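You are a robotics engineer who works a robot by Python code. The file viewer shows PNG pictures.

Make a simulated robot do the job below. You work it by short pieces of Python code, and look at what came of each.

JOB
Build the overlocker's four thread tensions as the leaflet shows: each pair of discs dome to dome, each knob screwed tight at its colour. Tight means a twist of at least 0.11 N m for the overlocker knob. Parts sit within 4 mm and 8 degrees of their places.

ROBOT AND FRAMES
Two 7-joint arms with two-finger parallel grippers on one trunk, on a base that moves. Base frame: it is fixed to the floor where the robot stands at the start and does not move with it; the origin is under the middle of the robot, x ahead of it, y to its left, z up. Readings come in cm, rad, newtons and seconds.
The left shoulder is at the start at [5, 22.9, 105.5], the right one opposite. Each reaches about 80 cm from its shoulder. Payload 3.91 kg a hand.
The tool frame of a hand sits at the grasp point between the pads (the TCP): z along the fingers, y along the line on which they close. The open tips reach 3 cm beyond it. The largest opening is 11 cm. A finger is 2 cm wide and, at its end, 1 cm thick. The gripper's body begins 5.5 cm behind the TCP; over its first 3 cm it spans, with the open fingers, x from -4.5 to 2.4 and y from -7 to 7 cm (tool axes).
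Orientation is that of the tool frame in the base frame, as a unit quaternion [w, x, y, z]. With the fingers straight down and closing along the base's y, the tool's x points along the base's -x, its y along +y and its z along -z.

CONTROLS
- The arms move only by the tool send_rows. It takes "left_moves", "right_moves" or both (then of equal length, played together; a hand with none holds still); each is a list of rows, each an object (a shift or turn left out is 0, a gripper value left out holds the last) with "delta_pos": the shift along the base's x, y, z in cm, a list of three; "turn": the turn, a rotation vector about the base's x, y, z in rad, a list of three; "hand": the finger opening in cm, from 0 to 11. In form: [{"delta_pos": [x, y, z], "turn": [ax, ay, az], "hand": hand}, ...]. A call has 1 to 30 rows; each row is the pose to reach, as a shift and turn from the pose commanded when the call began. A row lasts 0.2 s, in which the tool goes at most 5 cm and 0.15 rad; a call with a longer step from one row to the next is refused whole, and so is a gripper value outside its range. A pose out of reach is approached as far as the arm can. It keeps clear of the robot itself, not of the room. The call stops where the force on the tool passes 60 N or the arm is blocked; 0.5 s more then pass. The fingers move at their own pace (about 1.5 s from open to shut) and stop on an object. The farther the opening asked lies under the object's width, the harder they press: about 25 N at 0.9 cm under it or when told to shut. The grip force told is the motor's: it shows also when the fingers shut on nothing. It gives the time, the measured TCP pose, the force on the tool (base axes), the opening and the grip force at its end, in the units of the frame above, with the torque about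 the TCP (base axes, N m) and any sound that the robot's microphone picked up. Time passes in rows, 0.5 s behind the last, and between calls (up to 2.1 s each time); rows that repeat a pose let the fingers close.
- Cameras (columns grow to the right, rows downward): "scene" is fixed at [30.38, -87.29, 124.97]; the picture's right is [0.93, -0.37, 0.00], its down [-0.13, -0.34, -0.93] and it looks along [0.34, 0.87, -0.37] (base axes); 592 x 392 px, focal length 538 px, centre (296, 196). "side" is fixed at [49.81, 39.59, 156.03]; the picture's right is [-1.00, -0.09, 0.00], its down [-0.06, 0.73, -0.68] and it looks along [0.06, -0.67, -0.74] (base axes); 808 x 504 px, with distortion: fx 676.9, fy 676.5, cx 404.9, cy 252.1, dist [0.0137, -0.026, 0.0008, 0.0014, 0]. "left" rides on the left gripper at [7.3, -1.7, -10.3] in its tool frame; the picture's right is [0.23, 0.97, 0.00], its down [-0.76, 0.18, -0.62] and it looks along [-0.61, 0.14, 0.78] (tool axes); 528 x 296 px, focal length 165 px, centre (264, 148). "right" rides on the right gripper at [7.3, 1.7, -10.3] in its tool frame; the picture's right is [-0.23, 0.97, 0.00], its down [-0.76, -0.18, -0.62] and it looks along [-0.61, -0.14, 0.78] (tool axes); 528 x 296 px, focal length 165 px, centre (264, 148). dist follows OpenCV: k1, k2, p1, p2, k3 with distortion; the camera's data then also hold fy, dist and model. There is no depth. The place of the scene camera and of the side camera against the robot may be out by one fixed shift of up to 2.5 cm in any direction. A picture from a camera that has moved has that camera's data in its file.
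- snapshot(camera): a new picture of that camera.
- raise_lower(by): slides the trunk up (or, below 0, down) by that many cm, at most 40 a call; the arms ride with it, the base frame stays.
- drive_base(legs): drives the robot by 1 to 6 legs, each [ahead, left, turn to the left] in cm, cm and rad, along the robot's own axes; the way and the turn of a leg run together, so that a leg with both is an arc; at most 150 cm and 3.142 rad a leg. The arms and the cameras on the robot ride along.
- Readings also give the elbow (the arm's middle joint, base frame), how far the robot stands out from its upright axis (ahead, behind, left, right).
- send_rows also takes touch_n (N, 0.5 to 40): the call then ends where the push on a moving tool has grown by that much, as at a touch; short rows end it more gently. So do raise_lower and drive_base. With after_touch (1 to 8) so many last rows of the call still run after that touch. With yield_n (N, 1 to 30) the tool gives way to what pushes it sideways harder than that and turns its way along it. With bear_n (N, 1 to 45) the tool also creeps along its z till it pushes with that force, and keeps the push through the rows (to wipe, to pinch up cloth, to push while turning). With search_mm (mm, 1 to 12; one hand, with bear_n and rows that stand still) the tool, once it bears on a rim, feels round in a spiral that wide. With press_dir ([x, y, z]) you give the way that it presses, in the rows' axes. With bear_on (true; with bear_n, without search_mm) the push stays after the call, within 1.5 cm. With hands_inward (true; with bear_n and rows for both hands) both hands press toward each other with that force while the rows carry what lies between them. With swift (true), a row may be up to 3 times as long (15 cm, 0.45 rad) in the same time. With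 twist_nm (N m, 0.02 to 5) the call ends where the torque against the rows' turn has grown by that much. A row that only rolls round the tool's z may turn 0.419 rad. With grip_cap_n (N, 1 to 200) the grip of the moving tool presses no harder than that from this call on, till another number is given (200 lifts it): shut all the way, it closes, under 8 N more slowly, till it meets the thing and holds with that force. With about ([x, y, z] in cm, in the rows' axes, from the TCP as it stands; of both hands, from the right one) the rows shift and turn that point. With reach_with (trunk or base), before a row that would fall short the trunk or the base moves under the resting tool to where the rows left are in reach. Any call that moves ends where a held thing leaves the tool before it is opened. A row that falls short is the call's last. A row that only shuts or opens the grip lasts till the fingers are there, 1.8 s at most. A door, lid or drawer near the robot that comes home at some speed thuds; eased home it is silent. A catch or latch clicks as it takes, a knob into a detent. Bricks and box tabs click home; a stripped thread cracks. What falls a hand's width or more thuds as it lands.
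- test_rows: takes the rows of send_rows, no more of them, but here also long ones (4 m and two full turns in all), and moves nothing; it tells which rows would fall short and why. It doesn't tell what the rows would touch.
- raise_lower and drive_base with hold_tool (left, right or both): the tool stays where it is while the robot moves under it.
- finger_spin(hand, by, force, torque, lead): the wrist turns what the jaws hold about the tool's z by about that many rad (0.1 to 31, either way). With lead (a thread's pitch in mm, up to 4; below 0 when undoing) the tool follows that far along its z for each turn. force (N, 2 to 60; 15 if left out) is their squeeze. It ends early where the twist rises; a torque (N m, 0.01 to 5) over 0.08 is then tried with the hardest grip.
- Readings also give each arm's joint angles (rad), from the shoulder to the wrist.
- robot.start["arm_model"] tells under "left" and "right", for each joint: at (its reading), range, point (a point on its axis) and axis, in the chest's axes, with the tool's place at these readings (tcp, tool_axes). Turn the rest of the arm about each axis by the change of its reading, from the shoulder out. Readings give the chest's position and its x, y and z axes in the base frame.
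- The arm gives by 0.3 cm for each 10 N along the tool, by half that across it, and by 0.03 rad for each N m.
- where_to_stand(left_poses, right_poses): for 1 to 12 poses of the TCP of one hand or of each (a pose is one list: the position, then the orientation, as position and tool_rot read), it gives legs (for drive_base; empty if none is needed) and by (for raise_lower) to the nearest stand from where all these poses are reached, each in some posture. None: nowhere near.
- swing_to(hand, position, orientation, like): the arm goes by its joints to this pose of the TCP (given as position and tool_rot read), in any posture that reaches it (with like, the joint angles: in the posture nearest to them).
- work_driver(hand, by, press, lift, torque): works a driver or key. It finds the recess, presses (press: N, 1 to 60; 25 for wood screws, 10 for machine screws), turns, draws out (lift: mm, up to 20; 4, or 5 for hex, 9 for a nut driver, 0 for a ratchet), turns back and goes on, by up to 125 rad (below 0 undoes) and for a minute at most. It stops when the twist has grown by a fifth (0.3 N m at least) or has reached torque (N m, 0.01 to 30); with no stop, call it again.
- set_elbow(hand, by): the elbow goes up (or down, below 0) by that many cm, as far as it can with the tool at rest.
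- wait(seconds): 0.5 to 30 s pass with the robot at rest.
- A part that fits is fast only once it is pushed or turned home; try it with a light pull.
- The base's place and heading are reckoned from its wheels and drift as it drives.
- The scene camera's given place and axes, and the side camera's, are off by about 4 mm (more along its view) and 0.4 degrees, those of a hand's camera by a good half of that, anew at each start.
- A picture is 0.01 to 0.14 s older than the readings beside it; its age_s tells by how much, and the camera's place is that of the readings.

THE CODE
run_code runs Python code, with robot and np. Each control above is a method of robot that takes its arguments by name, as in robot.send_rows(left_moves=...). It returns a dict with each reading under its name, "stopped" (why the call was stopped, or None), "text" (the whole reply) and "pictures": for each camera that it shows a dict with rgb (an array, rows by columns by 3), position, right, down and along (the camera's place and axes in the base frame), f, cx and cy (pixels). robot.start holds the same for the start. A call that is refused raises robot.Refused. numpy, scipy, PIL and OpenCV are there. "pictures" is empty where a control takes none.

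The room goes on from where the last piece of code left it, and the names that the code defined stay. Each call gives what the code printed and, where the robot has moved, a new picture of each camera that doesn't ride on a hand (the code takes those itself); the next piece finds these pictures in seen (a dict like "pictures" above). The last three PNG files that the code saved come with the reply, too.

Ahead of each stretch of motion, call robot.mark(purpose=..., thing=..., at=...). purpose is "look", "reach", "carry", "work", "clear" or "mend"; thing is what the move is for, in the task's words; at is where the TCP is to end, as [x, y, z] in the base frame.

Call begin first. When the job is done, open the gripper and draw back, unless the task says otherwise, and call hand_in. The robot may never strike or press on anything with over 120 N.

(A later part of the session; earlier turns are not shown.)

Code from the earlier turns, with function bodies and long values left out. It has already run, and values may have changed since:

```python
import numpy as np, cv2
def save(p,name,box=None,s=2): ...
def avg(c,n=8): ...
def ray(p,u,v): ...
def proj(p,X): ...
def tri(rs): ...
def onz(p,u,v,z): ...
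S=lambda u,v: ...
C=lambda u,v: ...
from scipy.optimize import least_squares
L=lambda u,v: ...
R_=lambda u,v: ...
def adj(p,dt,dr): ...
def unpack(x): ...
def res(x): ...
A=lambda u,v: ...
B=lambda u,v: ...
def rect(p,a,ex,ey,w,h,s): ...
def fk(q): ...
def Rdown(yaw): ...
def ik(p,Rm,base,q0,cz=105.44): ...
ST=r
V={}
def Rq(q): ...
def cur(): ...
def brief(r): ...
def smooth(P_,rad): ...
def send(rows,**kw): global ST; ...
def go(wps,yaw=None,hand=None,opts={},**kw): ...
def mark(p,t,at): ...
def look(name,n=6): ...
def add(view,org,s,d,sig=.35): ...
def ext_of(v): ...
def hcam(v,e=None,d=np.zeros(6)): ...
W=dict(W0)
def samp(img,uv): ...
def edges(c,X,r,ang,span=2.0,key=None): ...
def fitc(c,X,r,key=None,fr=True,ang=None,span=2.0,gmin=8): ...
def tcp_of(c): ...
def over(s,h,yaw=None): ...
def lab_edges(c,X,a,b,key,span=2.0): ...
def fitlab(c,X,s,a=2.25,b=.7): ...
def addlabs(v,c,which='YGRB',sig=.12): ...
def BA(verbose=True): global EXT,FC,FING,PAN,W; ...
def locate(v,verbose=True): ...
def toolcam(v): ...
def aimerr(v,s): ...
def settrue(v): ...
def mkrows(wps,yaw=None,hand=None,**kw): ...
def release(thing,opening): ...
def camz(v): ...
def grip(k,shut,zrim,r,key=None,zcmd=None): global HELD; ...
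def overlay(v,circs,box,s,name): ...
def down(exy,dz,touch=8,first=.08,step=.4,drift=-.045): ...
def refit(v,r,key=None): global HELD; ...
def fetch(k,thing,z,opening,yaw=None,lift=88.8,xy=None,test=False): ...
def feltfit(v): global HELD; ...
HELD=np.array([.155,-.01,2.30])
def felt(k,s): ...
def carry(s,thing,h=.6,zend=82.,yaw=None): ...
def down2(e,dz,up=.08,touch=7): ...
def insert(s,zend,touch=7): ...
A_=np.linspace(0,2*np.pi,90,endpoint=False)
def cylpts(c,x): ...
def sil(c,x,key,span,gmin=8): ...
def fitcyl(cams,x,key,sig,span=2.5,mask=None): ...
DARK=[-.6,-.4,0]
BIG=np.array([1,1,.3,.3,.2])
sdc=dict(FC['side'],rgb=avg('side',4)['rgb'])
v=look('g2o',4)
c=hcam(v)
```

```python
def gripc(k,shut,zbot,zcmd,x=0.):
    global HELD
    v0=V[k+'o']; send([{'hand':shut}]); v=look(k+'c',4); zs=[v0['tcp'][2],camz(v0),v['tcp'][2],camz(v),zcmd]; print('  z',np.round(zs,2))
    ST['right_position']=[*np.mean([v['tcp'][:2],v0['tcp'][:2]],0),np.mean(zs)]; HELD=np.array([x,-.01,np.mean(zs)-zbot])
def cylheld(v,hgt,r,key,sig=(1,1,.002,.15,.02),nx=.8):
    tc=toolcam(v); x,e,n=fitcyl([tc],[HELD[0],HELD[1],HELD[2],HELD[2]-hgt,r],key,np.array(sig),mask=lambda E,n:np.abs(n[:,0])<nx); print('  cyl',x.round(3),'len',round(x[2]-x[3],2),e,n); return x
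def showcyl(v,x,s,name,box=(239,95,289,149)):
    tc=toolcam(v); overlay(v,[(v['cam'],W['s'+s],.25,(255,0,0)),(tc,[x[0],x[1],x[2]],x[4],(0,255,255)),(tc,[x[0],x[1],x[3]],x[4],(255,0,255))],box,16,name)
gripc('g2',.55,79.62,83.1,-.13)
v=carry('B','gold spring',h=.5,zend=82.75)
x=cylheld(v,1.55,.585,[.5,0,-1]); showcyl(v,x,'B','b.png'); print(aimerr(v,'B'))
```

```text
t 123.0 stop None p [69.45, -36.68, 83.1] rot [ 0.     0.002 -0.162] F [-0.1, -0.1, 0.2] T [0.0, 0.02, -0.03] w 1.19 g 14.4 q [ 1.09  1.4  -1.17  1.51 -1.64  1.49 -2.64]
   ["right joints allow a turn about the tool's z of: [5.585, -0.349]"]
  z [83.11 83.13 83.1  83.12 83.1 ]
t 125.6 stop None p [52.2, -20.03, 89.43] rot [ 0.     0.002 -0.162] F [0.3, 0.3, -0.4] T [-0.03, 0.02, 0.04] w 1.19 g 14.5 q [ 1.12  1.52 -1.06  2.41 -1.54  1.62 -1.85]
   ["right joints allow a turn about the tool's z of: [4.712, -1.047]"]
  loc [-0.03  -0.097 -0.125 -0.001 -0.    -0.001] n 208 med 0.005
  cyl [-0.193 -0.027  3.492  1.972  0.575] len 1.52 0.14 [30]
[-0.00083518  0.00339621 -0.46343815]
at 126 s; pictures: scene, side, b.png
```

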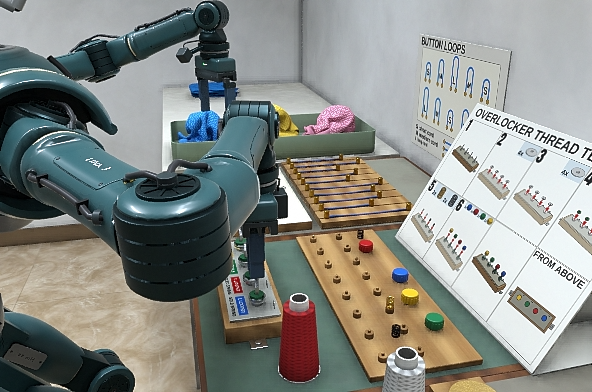

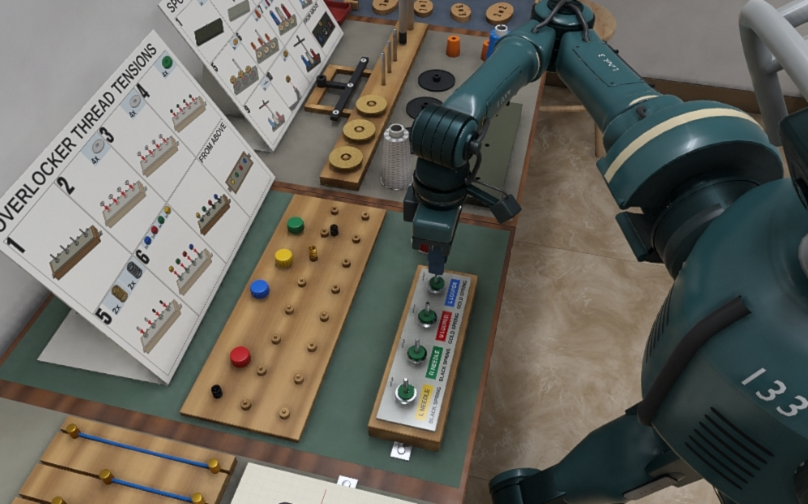

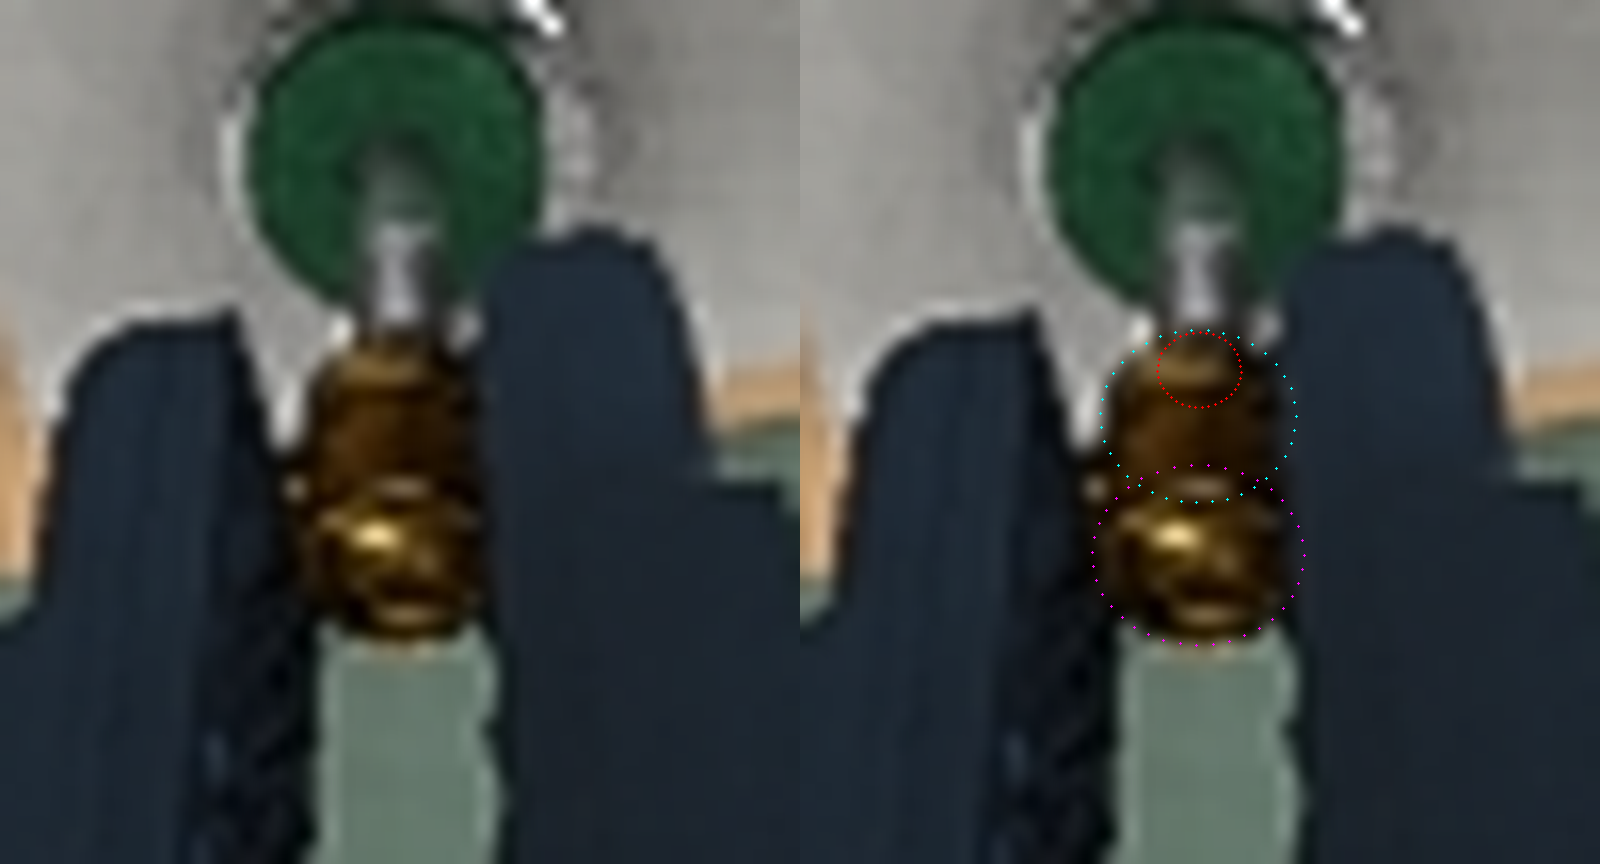

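```python
HELD=np.array([x[0],-.015,x[2]])
v,z=insert('B',82.78,touch=6); save(v,'a.png',(215,60,360,150),8)
assert z<83.0
release('gold spring',2.4)
look('rB',3); save(V['rB'],'c.png',(215,60,360,150),8)
fetch('g1','gold spring',83.1,2.4,xy=W['g1'][:2]+[.1,0],lift=89.0)
v=look('g1o',4); c=hcam(v)
overlay(v,[(c,[*W['g1'][:2],81.13],.585,(255,0,0)),(c,[*W['g1'][:2],79.62],.585,(0,255,255))],(239,100,289,154),12,'b.png')
```

```text
loc [ 0.002 -0.003 -0.008 -0.001 -0.    -0.001] n 208 med 0.006
  settled by [ 0.002 -0.003 -0.008]
  aim [-0.064  0.02  -0.455]
t 128.1 stop None p [52.2, -20.08, 86.38] rot [ 0.     0.002 -0.162] F [-0.2, 0.5, 0.3] T [0.02, -0.05, 0.0] w 1.19 g 14.8 q [ 1.05  1.52 -1.11  2.41 -1.63  1.54 -1.85]
   ["right joints allow a turn about the tool's z of: [4.712, -1.047]"]
  loc [-0.012 -0.05  -0.048 -0.001 -0.    -0.001] n 208 med 0.006
  part at [ 0.08 -0.02] z 82.84 want 82.78
t 128.7 stop None p [52.19, -20.07, 86.38] rot [ 0.     0.002 -0.162] F [0.4, 0.9, 0.8] T [-0.03, 0.01, -0.01] w 2.39 g 0.1 q [ 1.05  1.52 -1.11  2.41 -1.63  1.54 -1.85]
   ["right joints allow a turn about the tool's z of: [4.712, -1.047]"]
t 131.2 stop None p [71.13, -26.26, 83.22] rot [ 0.     0.002 -0.162] F [-0.2, -0.2, 0.0] T [0.01, -0.01, 0.0] w 2.39 g 0.1 q [ 1.06  1.19 -1.07  1.58 -1.75  1.6  -2.38]
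   ["right joints allow a turn about the tool's z of: [5.411, -0.524]"]
at 131 s; pictures: scene, side, a.png, c.png, b.png
```

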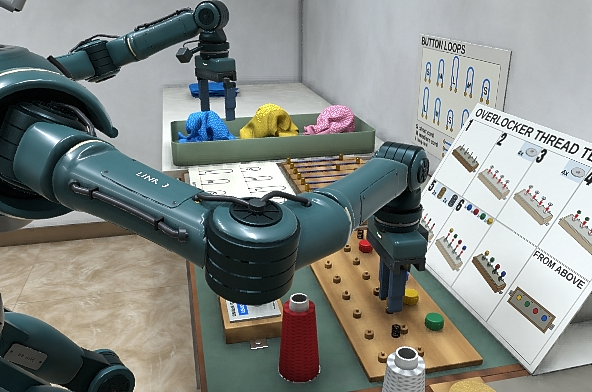

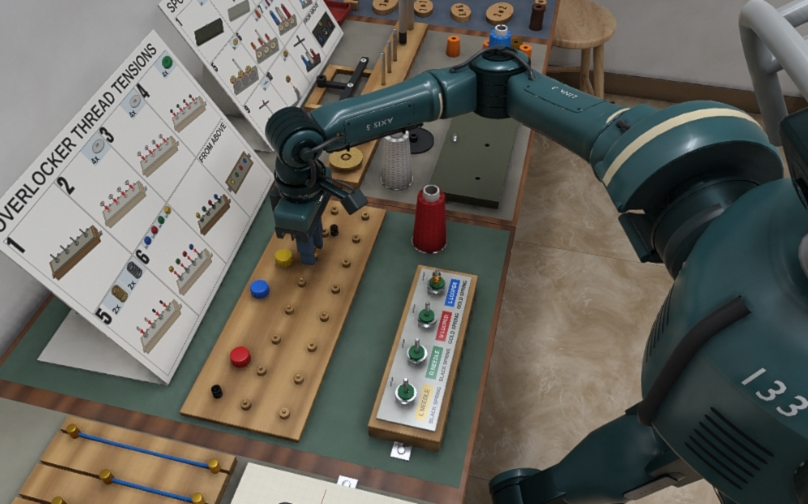

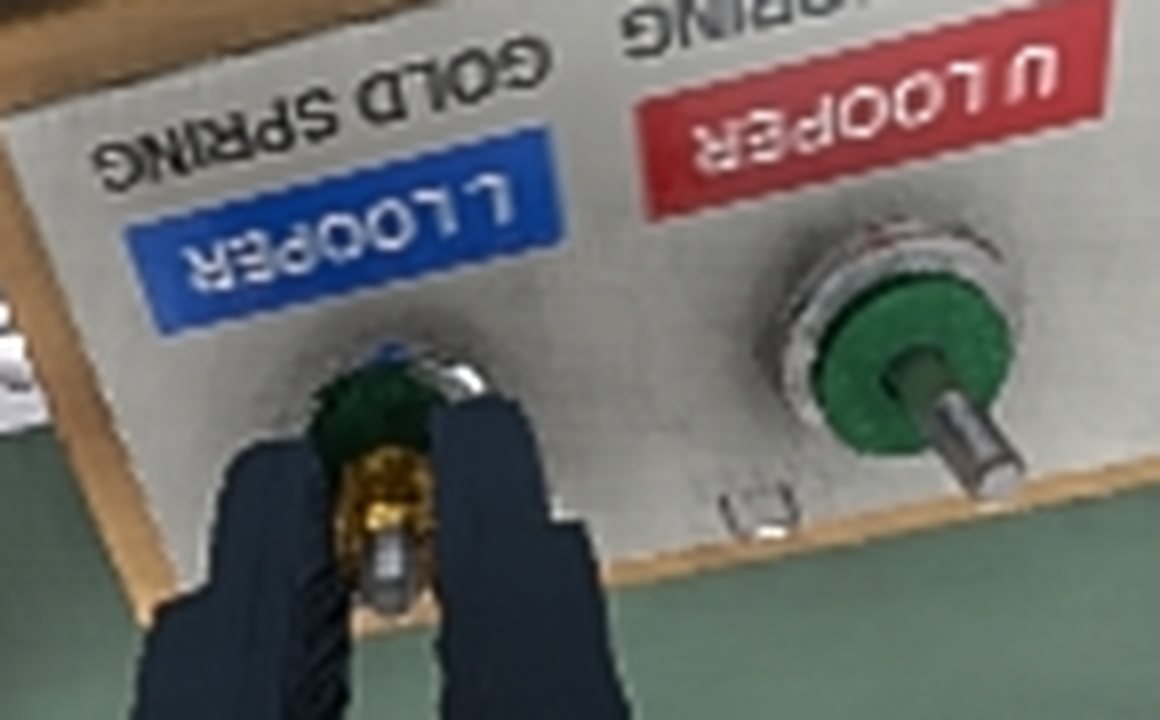

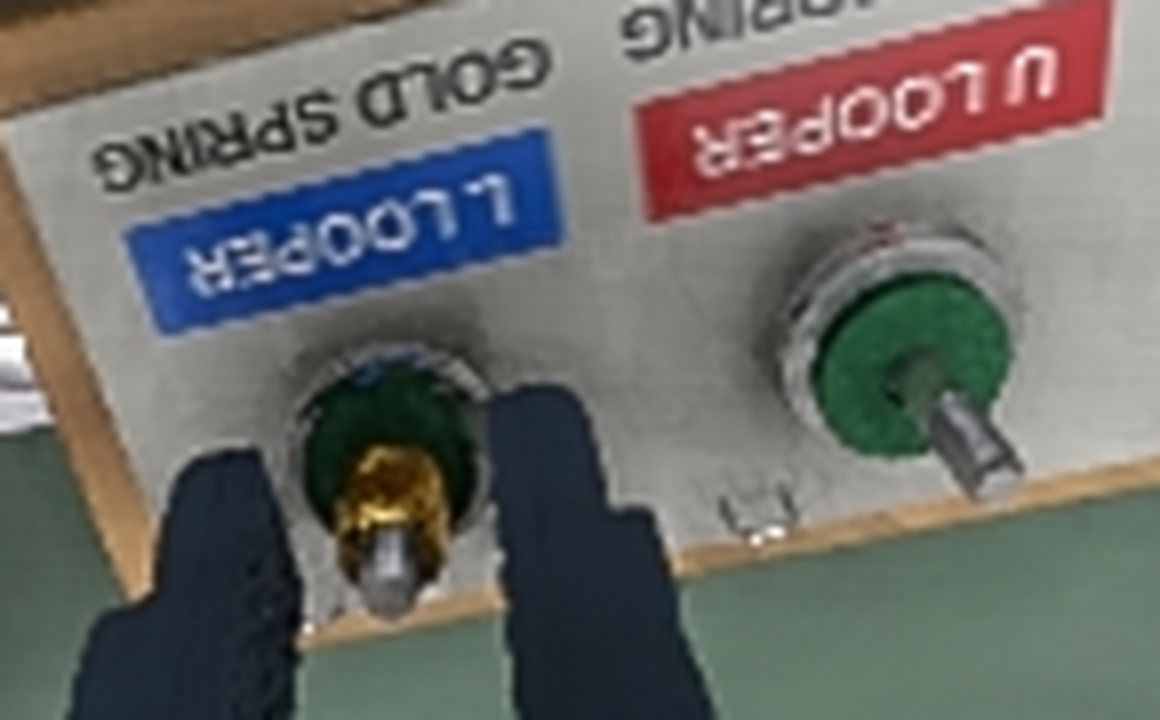

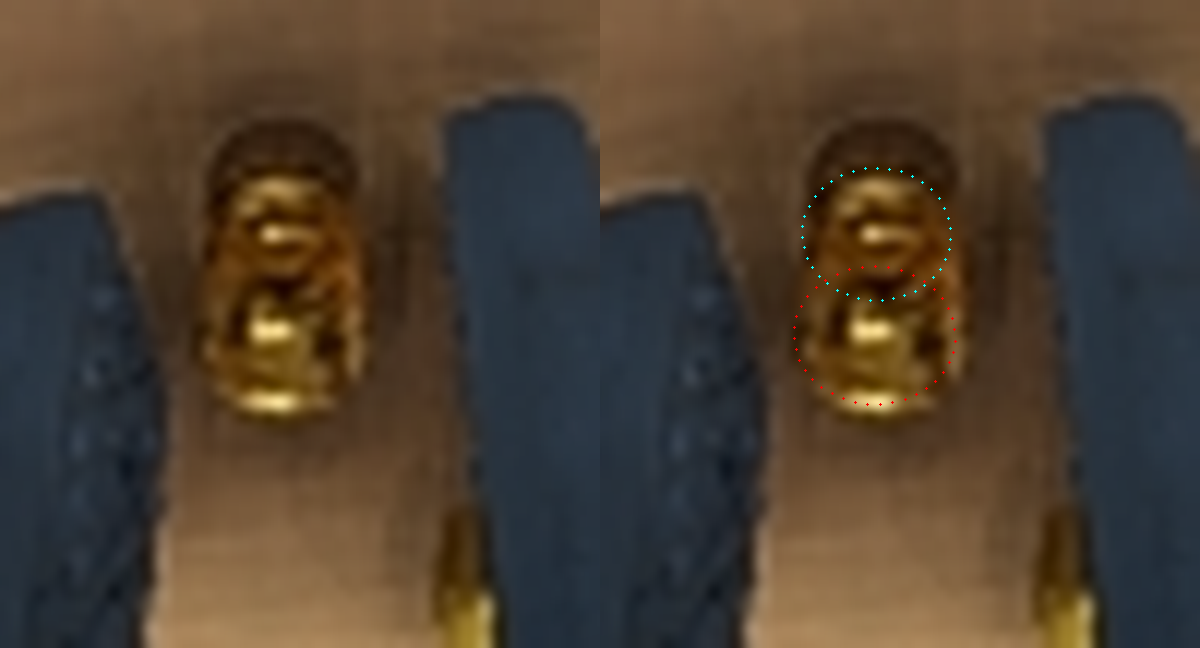

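```python
print(ST['right_elbow'],ST['chest position'])
gripc('g1',.55,79.62,83.15,-.12)
v=carry('R','gold spring',h=.5,zend=82.75)
x=cylheld(v,1.55,.585,[.5,0,-1]); showcyl(v,x,'R','b.png'); print(aimerr(v,'R')); print(ST['right_elbow'],ST['chest position'])
```

```text
[45.09, -41.37, 101.92] [16.25, 3.61, 107.32]
t 132.2 stop None p [71.12, -26.25, 83.22] rot [ 0.     0.002 -0.162] F [0.1, 0.1, 0.4] T [-0.01, 0.01, -0.01] w 1.22 g 14.9 q [ 1.06  1.19 -1.07  1.59 -1.75  1.6  -2.38]
   ["right joints allow a turn about the tool's z of: [5.411, -0.524]"]
  z [83.22 83.13 83.22 83.13 83.15]
t 134.7 stop None p [52.89, -14.35, 89.36] rot [ 0.     0.002 -0.162] F [-0.4, 0.1, -0.8] T [-0.01, 0.0, -0.02] w 1.22 g 14.6 q [ 1.12  1.25 -1.03  2.38 -1.58  1.74 -1.65]
   ["right joints allow a turn about the tool's z of: [4.538, -1.222]"]
  loc [ 0.153 -0.026  0.033 -0.001 -0.    -0.   ] n 208 med 0.006
  cyl [-0.066  0.007  3.55   2.002  0.567] len 1.55 0.11 [30]
[ 0.05854686  0.17538219 -0.49342223]
[43.93, -42.57, 103.49] [16.15, 3.74, 107.34]
at 135 s; pictures: scene, side, b.png
```

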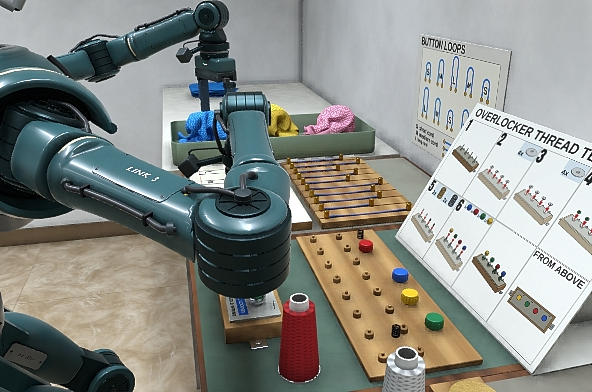

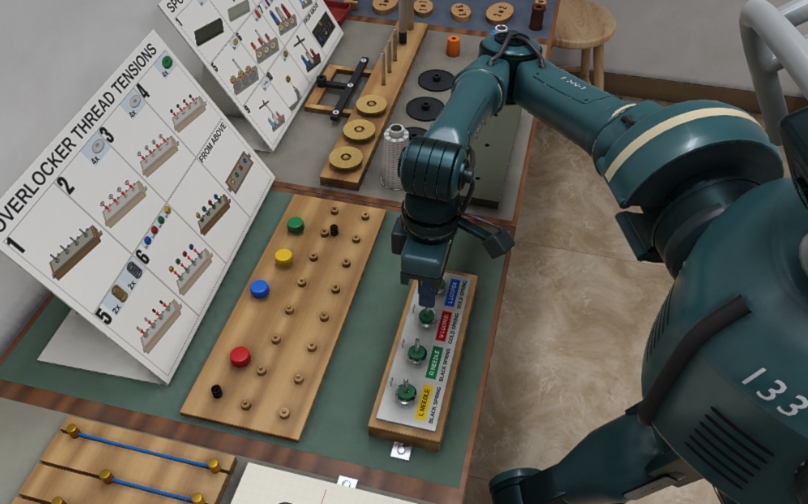

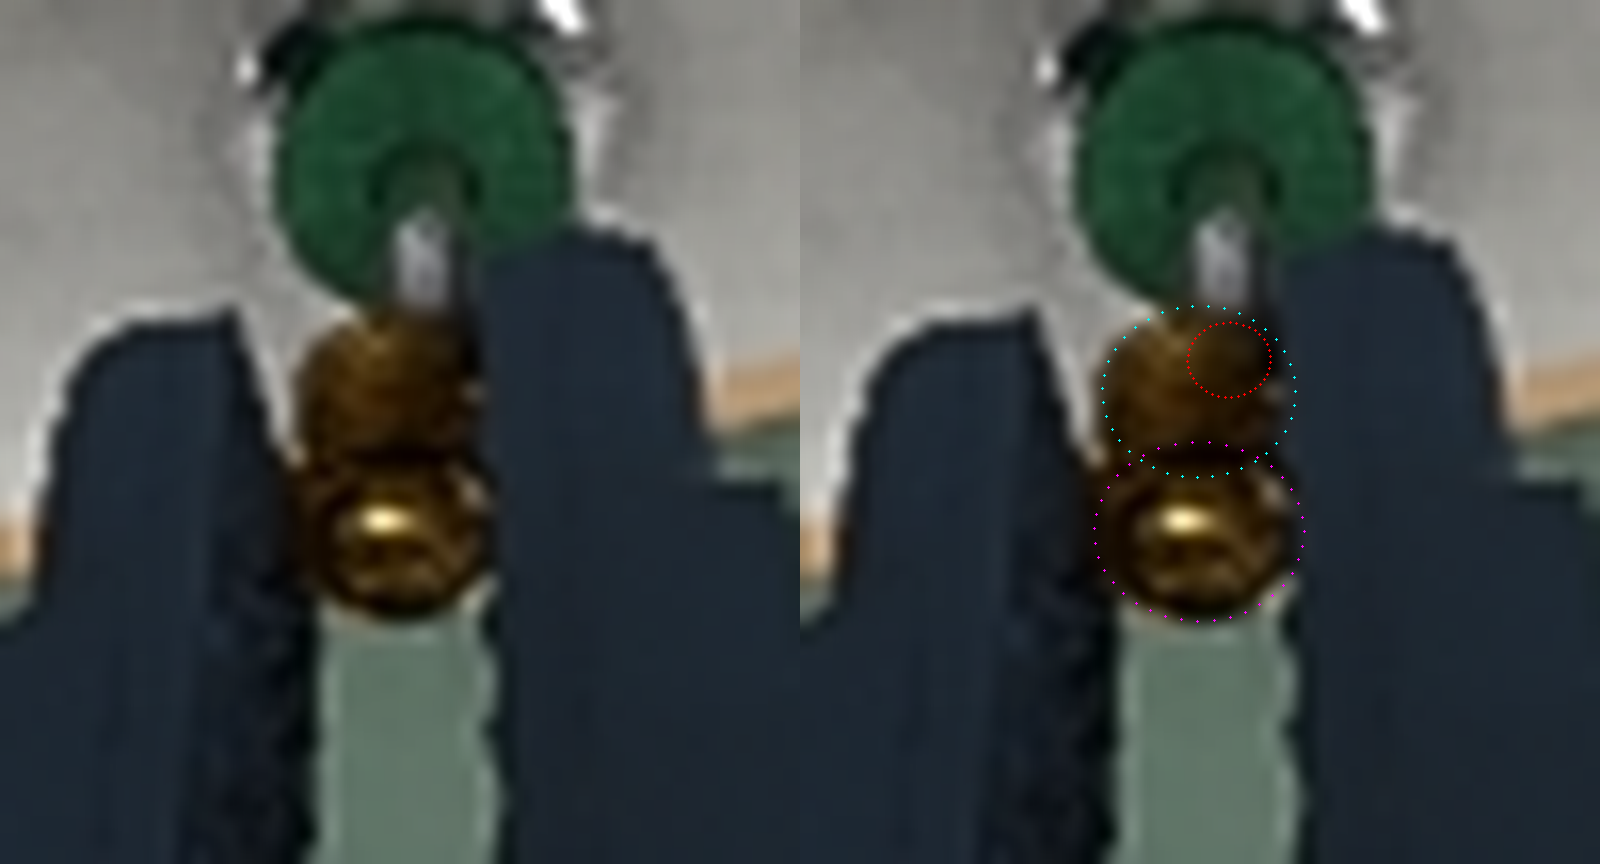

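```python
HELD=np.array([x[0],-.005,x[2]])
v,z=insert('R',82.78,touch=6); save(v,'a.png',(215,60,360,150),8)
assert z<83.0
release('gold spring',2.4)
fetch('b2','black spring',82.55,2.4,yaw=0.0,xy=W['b2'][:2]+[-.25,-.05],lift=89.0)
v=look('b2o',4); c=hcam(v); x,e,n=fitcyl([c],[*W['b2'][:2],78.85,80.35,.585],DARK,np.array([1,1,.01,.05,.02])); print(x.round(2),e,n,v['R'].T@(x[:3]-v['tcp']))
overlay(v,[(c,[x[0],x[1],x[3]],.585,(255,0,0)),(c,x[:3],.585,(0,255,255)),(c,[*W['p2'][:2],79.6],.6,(0,255,0))],(239,100,289,154),14,'b.png')
```

```text
loc [ 0.003 -0.001 -0.001 -0.001  0.    -0.   ] n 208 med 0.006
  settled by [ 0.003 -0.001 -0.001]
  aim [ 0.109  0.162 -0.492]
t 137.2 stop None p [53.26, -14.07, 86.36] rot [ 0.     0.    -0.162] F [0.1, -0.4, 0.8] T [0.0, 0.02, -0.02] w 1.22 g 14.5 q [ 1.05  1.25 -1.08  2.37 -1.69  1.68 -1.66]
   ["right joints allow a turn about the tool's z of: [4.538, -1.222]"]
  loc [ 0.012 -0.12  -0.063 -0.001 -0.    -0.001] n 208 med 0.005
  part at [0.124 0.025] z 82.75 want 82.78
t 137.8 stop None p [53.28, -14.02, 86.34] rot [ 0.     0.    -0.162] F [0.1, -0.4, -0.3] T [-0.02, 0.03, 0.0] w 2.41 g 0.1 q [ 1.05  1.25 -1.08  2.37 -1.69  1.68 -1.66]
   ["right joints allow a turn about the tool's z of: [4.538, -1.222]"]
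t 140.6 stop None p [68.65, -31.93, 82.65] rot [0. 0. 0.] F [-0.4, -0.2, -0.2] T [0.0, -0.02, 0.01] w 2.41 g 0.0 q [ 1.    1.36 -1.09  1.63 -1.69  1.5  -2.65]
   ["right joints allow a turn about the tool's z of: [5.585, -0.349]"]
[ 68.83 -31.93  78.85  80.49   0.57] 0.12 [67] [-1.76054118e-01 -1.78208030e-03  3.80065837e+00]
at 141 s; pictures: scene, side, a.png, b.png
```

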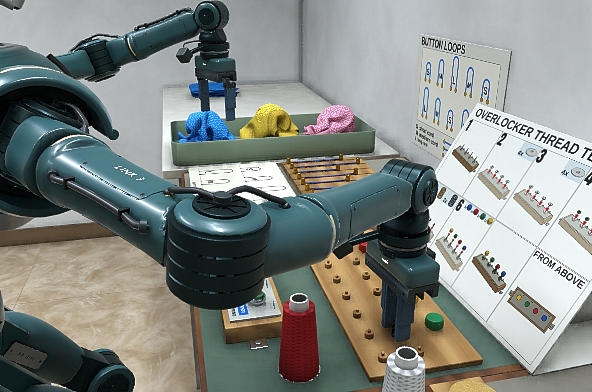

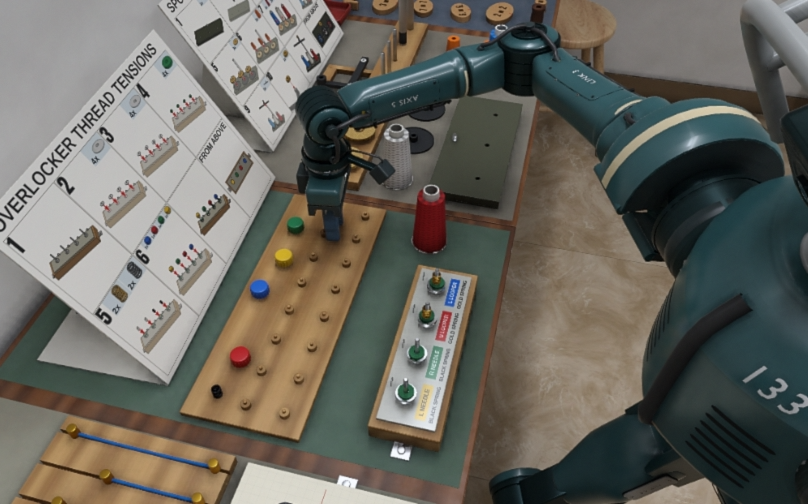

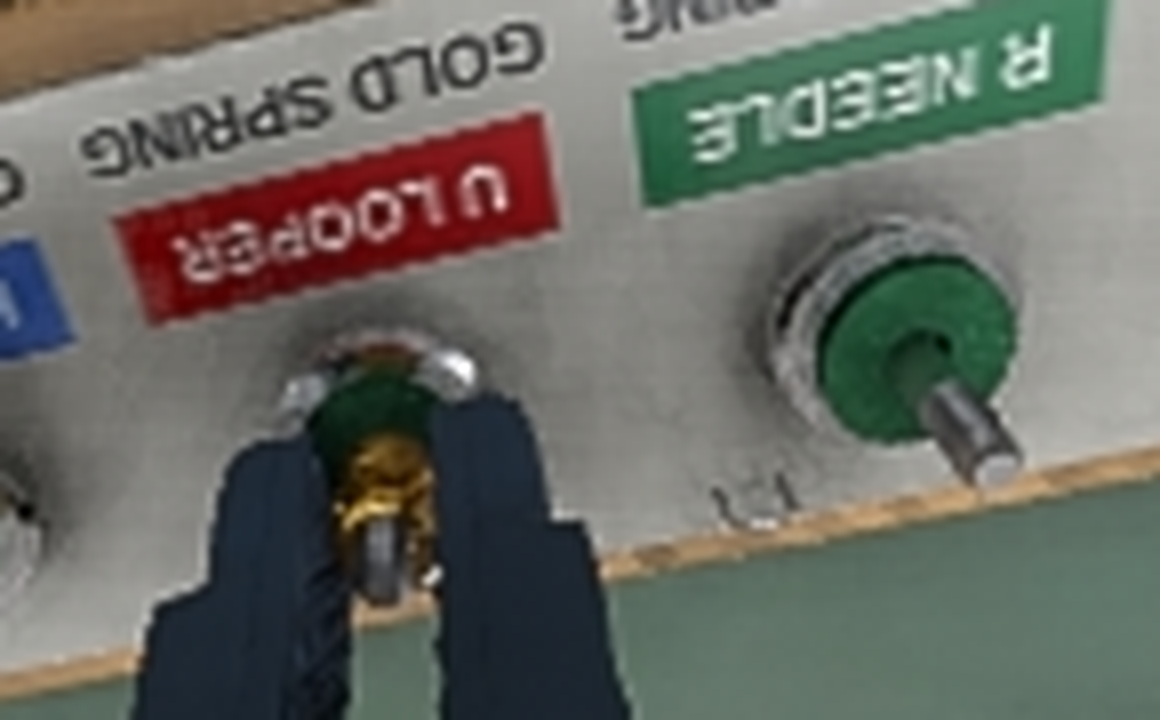

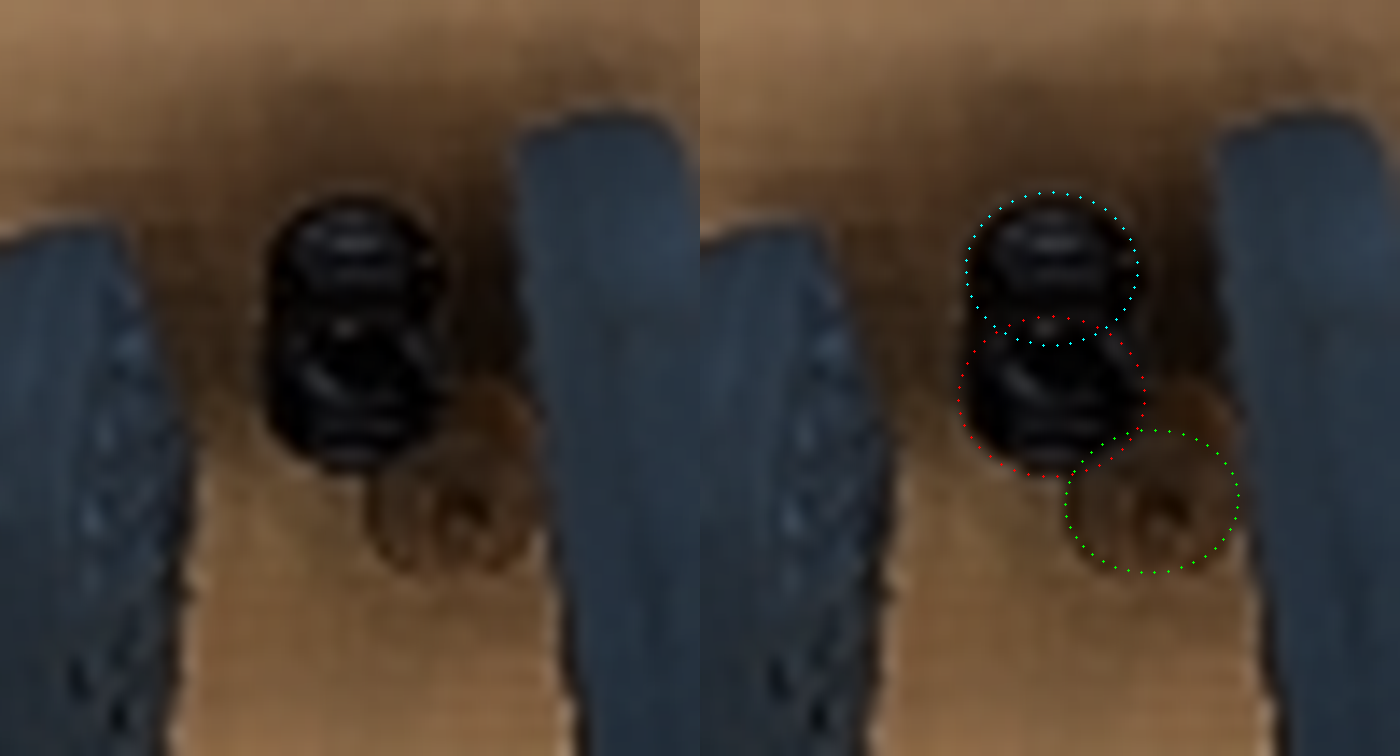

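```python
gripc('b2',.55,78.85,82.55,-.18); save(V['b2c'],'a.png',(239,100,289,154),10)
x=cylheld(V['b2c'],1.55,.58,DARK); HELD[0]=x[0]
v=carry('G','black spring',h=.5,zend=82.75)
x=cylheld(v,1.55,.58,[-.3,-.6,-.1]); showcyl(v,x,'G','b.png'); print(aimerr(v,'G'))
```

```text
t 141.4 stop None p [68.66, -31.92, 82.63] rot [0. 0. 0.] F [-0.3, 0.2, -0.2] T [-0.05, 0.02, 0.03] w 1.21 g 18.9 q [ 1.    1.36 -1.09  1.63 -1.69  1.5  -2.65]
   ["right joints allow a turn about the tool's z of: [5.585, -0.349]"]
  z [82.65 82.59 82.63 82.58 82.55]
  cyl [-0.159 -0.016  3.75   2.151  0.579] len 1.6 0.09 [30]
t 144.1 stop None p [53.77, -8.11, 89.76] rot [ 0.002 -0.004 -0.158] F [-0.8, 0.0, 0.0] T [0.03, 0.03, 0.02] w 1.21 g 18.9 q [ 1.21  1.   -1.11  2.3  -1.61  1.81 -1.48]
   ["right joints allow a turn about the tool's z of: [4.363, -1.396]"]
  loc [ 0.041 -0.092 -0.185 -0.    -0.     0.   ] n 208 med 0.006
  cyl [-0.118 -0.005  3.75   1.984  0.512] len 1.77 0.06 [28]
[ 0.15337674 -0.07577355 -0.47667099]
at 144 s; pictures: scene, side, a.png, b.png
```

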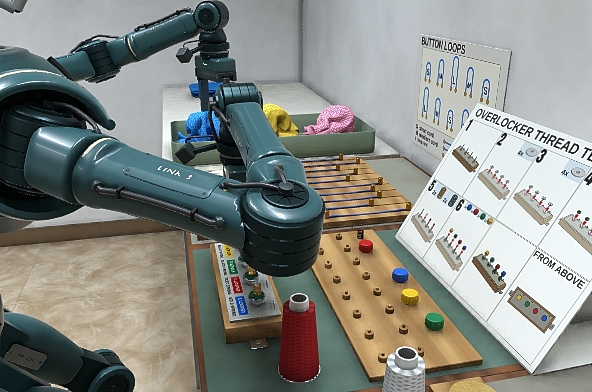

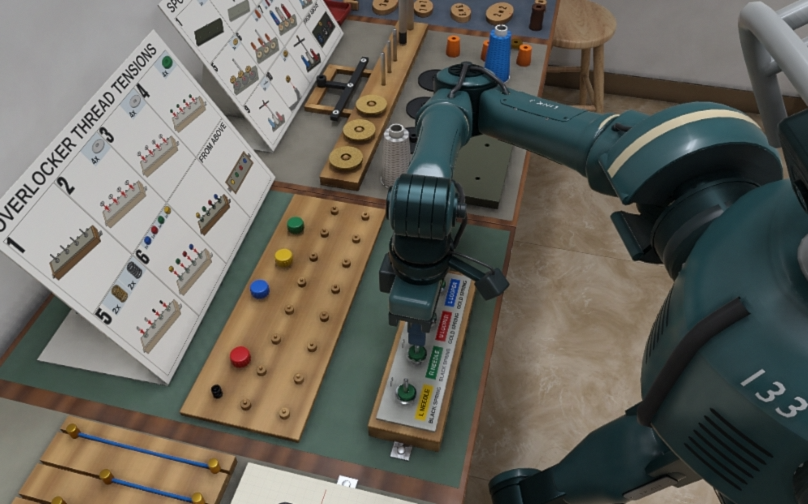

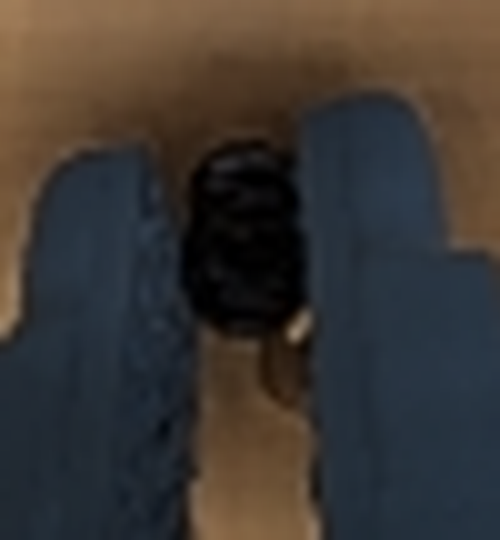

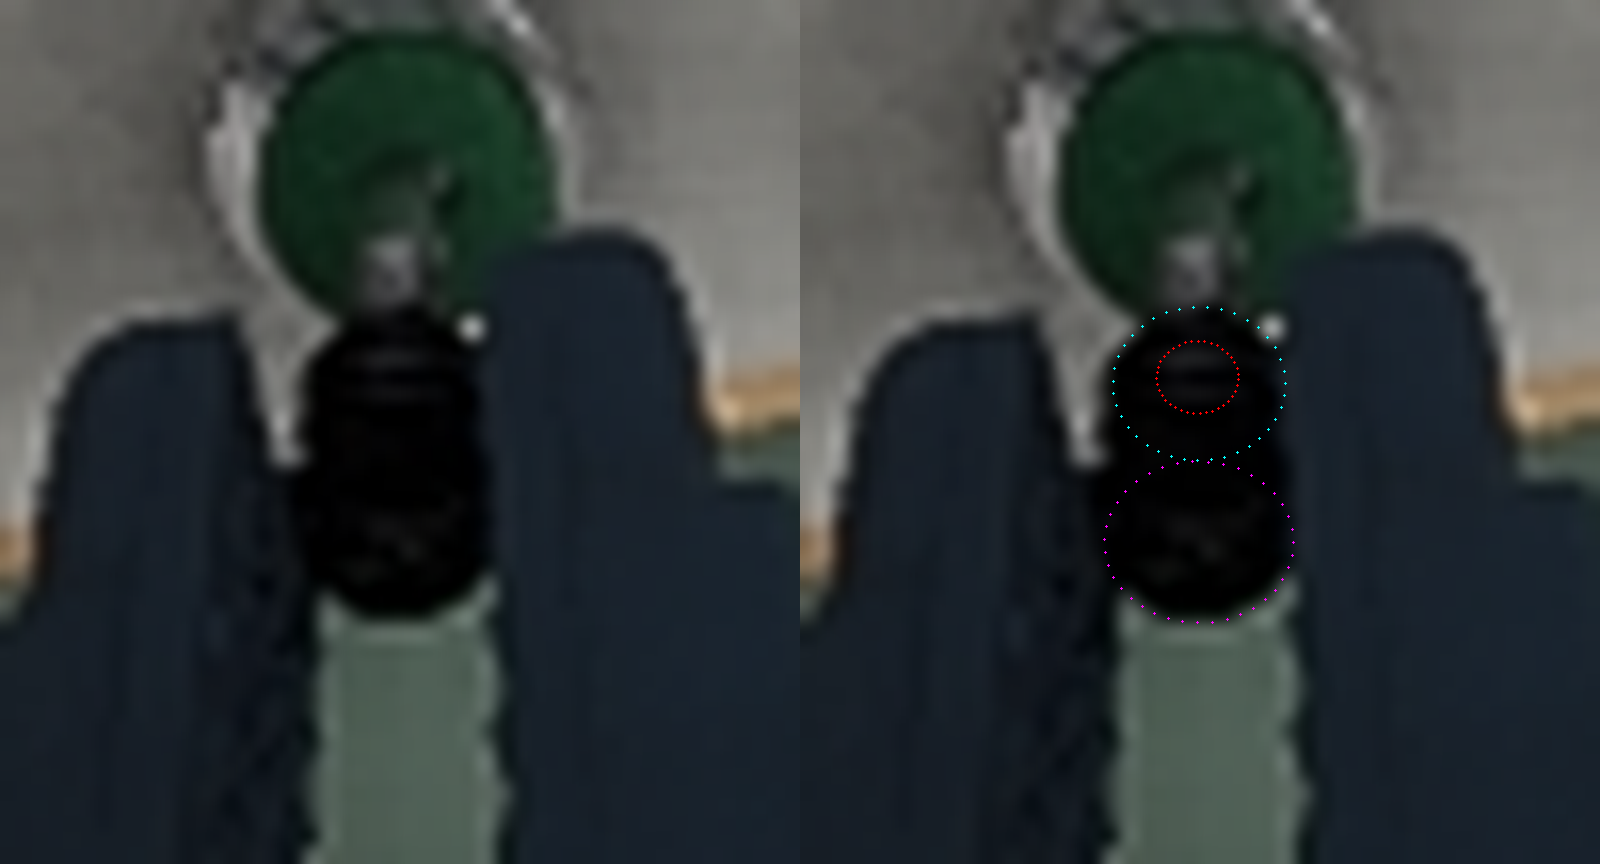

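```python
HELD=np.array([-.17,-.01,3.75])
v,z=insert('G',82.78,touch=6); save(v,'a.png',(215,60,360,150),8)
assert z<83.0
release('black spring',2.4)
fetch('b1','black spring',82.45,2.4,xy=W['b1'][:2]+[.05,-.03],lift=89.0)
v=look('b1o',4); c=hcam(v); x,e,n=fitcyl([c],[*W['b1'][:2],78.85,80.35,.585],DARK,np.array([1,1,.01,.05,.02]),span=3.5); print(x.round(2),e,n,v['R'].T@(x[:3]-v['tcp']))
overlay(v,[(c,[x[0],x[1],x[3]],.585,(255,0,0)),(c,x[:3],.585,(0,255,255))],(239,100,289,154),12,'b.png'); print(ST['right_elbow'])
```

```text
loc [ 0.002 -0.002 -0.004 -0.    -0.     0.   ] n 208 med 0.006
  settled by [ 0.002 -0.002 -0.004]
  aim [ 0.141 -0.072 -0.473]
t 146.5 stop None p [54.04, -8.36, 86.63] rot [ 0.002 -0.004 -0.158] F [0.0, -0.5, 3.1] T [-0.03, 0.02, 0.0] w 1.21 g 15.0 q [ 1.14  1.01 -1.15  2.3  -1.71  1.75 -1.51]
   ["right joints allow a turn about the tool's z of: [4.538, -1.396]"]
  loc [-0.051 -0.031 -0.084 -0.    -0.    -0.   ] n 208 med 0.006
  part at [ 0.036 -0.114] z 82.8 want 82.78
t 147.1 stop None p [53.92, -8.34, 86.44] rot [ 0.002 -0.004 -0.158] F [0.1, 0.1, -0.7] T [0.04, 0.02, -0.04] w 2.42 g 0.1 q [ 1.14  1.01 -1.15  2.3  -1.71  1.75 -1.51]
   ["right joints allow a turn about the tool's z of: [4.538, -1.396]"]
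t 149.9 stop None p [79.37, -2.1, 82.32] rot [ 0.002  0.002 -0.158] F [-0.1, -0.9, 0.3] T [0.0, 0.0, 0.0] w 2.42 g 0.1 q [ 1.33  0.46 -1.29  1.03 -1.84  1.6  -2.2 ]
   ["right joints allow a turn about the tool's z of: [5.585, -0.698]"]
[79.31 -2.05 78.85 80.32  0.6 ] 0.1 [70] [0.06333572 0.03597323 3.46934289]
[56.99, -22.03, 101.02]
at 150 s; pictures: scene, side, a.png, b.png
```

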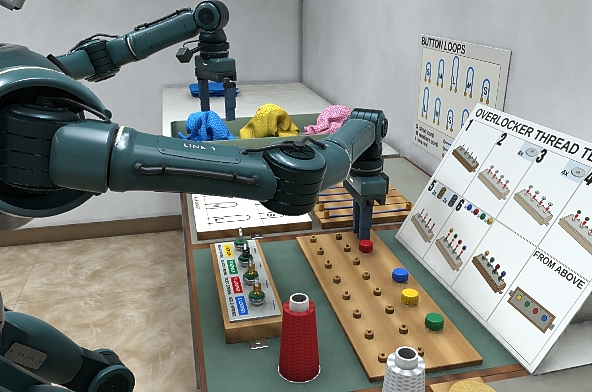

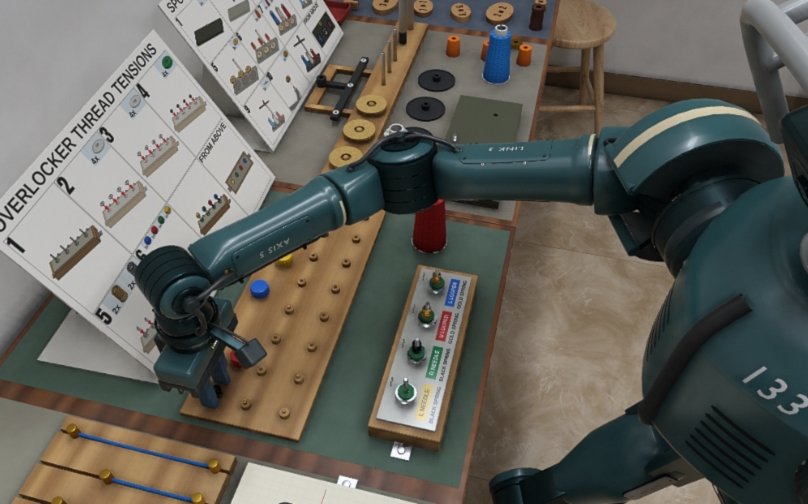

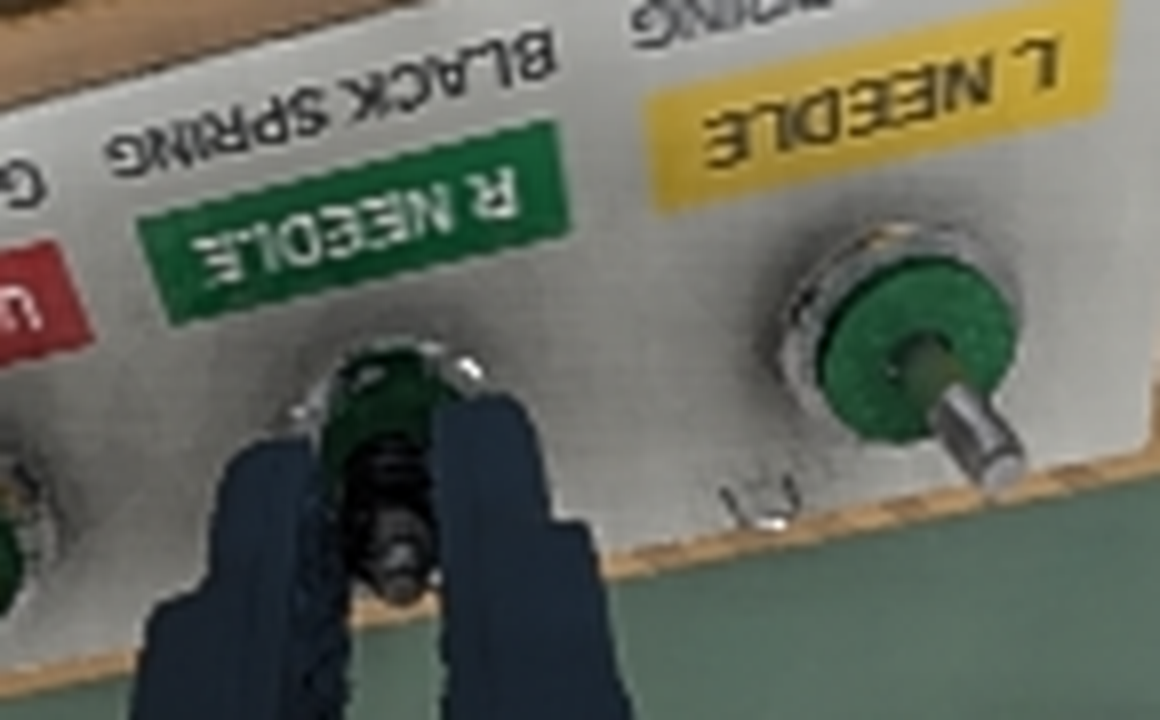

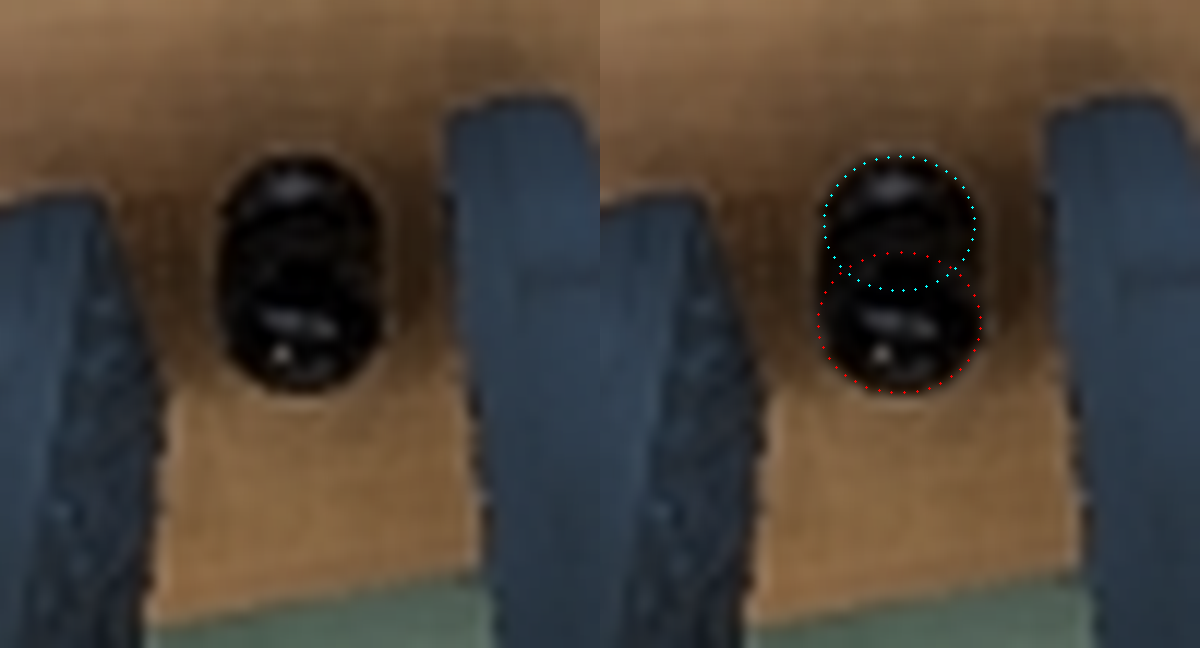

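```python
gripc('b1',.55,78.85,82.35,.06)
x=cylheld(V['b1c'],1.55,.58,DARK); HELD[0]=x[0]
v=carry('Y','black spring',h=.5,zend=82.75)
x=cylheld(v,1.55,.58,[-.3,-.6,-.1],sig=(1,1,.002,.15,.002)); showcyl(v,x,'Y','b.png'); print(aimerr(v,'Y'))
save(v,'a.png',(90,70,300,170),7)
```

```text
t 150.4 stop None p [79.38, -2.11, 82.32] rot [ 0.002  0.002 -0.16 ] F [-0.3, -0.4, 0.0] T [0.02, -0.01, 0.01] w 1.22 g 18.7 q [ 1.32  0.46 -1.29  1.03 -1.84  1.6  -2.2 ]
   ["right joints allow a turn about the tool's z of: [5.585, -0.698]"]
  z [82.32 82.36 82.32 82.35 82.35]
  cyl [ 0.078 -0.02   3.49   1.923  0.579] len 1.57 0.02 [30]
t 153.1 stop None p [54.91, -2.37, 89.63] rot [ 0.     0.002 -0.16 ] F [0.3, -0.6, 0.5] T [0.01, 0.02, 0.0] w 1.23 g 15.0 q [ 1.41  0.81 -1.34  2.17 -1.59  1.73 -1.38]
   ["right joints allow a turn about the tool's z of: [4.363, -1.571]"]
  loc [ 0.023  0.01  -0.138  0.001 -0.     0.002] n 208 med 0.007
  cyl [ 0.071 -0.03   3.49   1.952  0.58 ] len 1.54 0.08 [31]
[ 0.20993374 -0.02802591 -0.65235386]
at 153 s; pictures: scene, side, b.png, a.png
```

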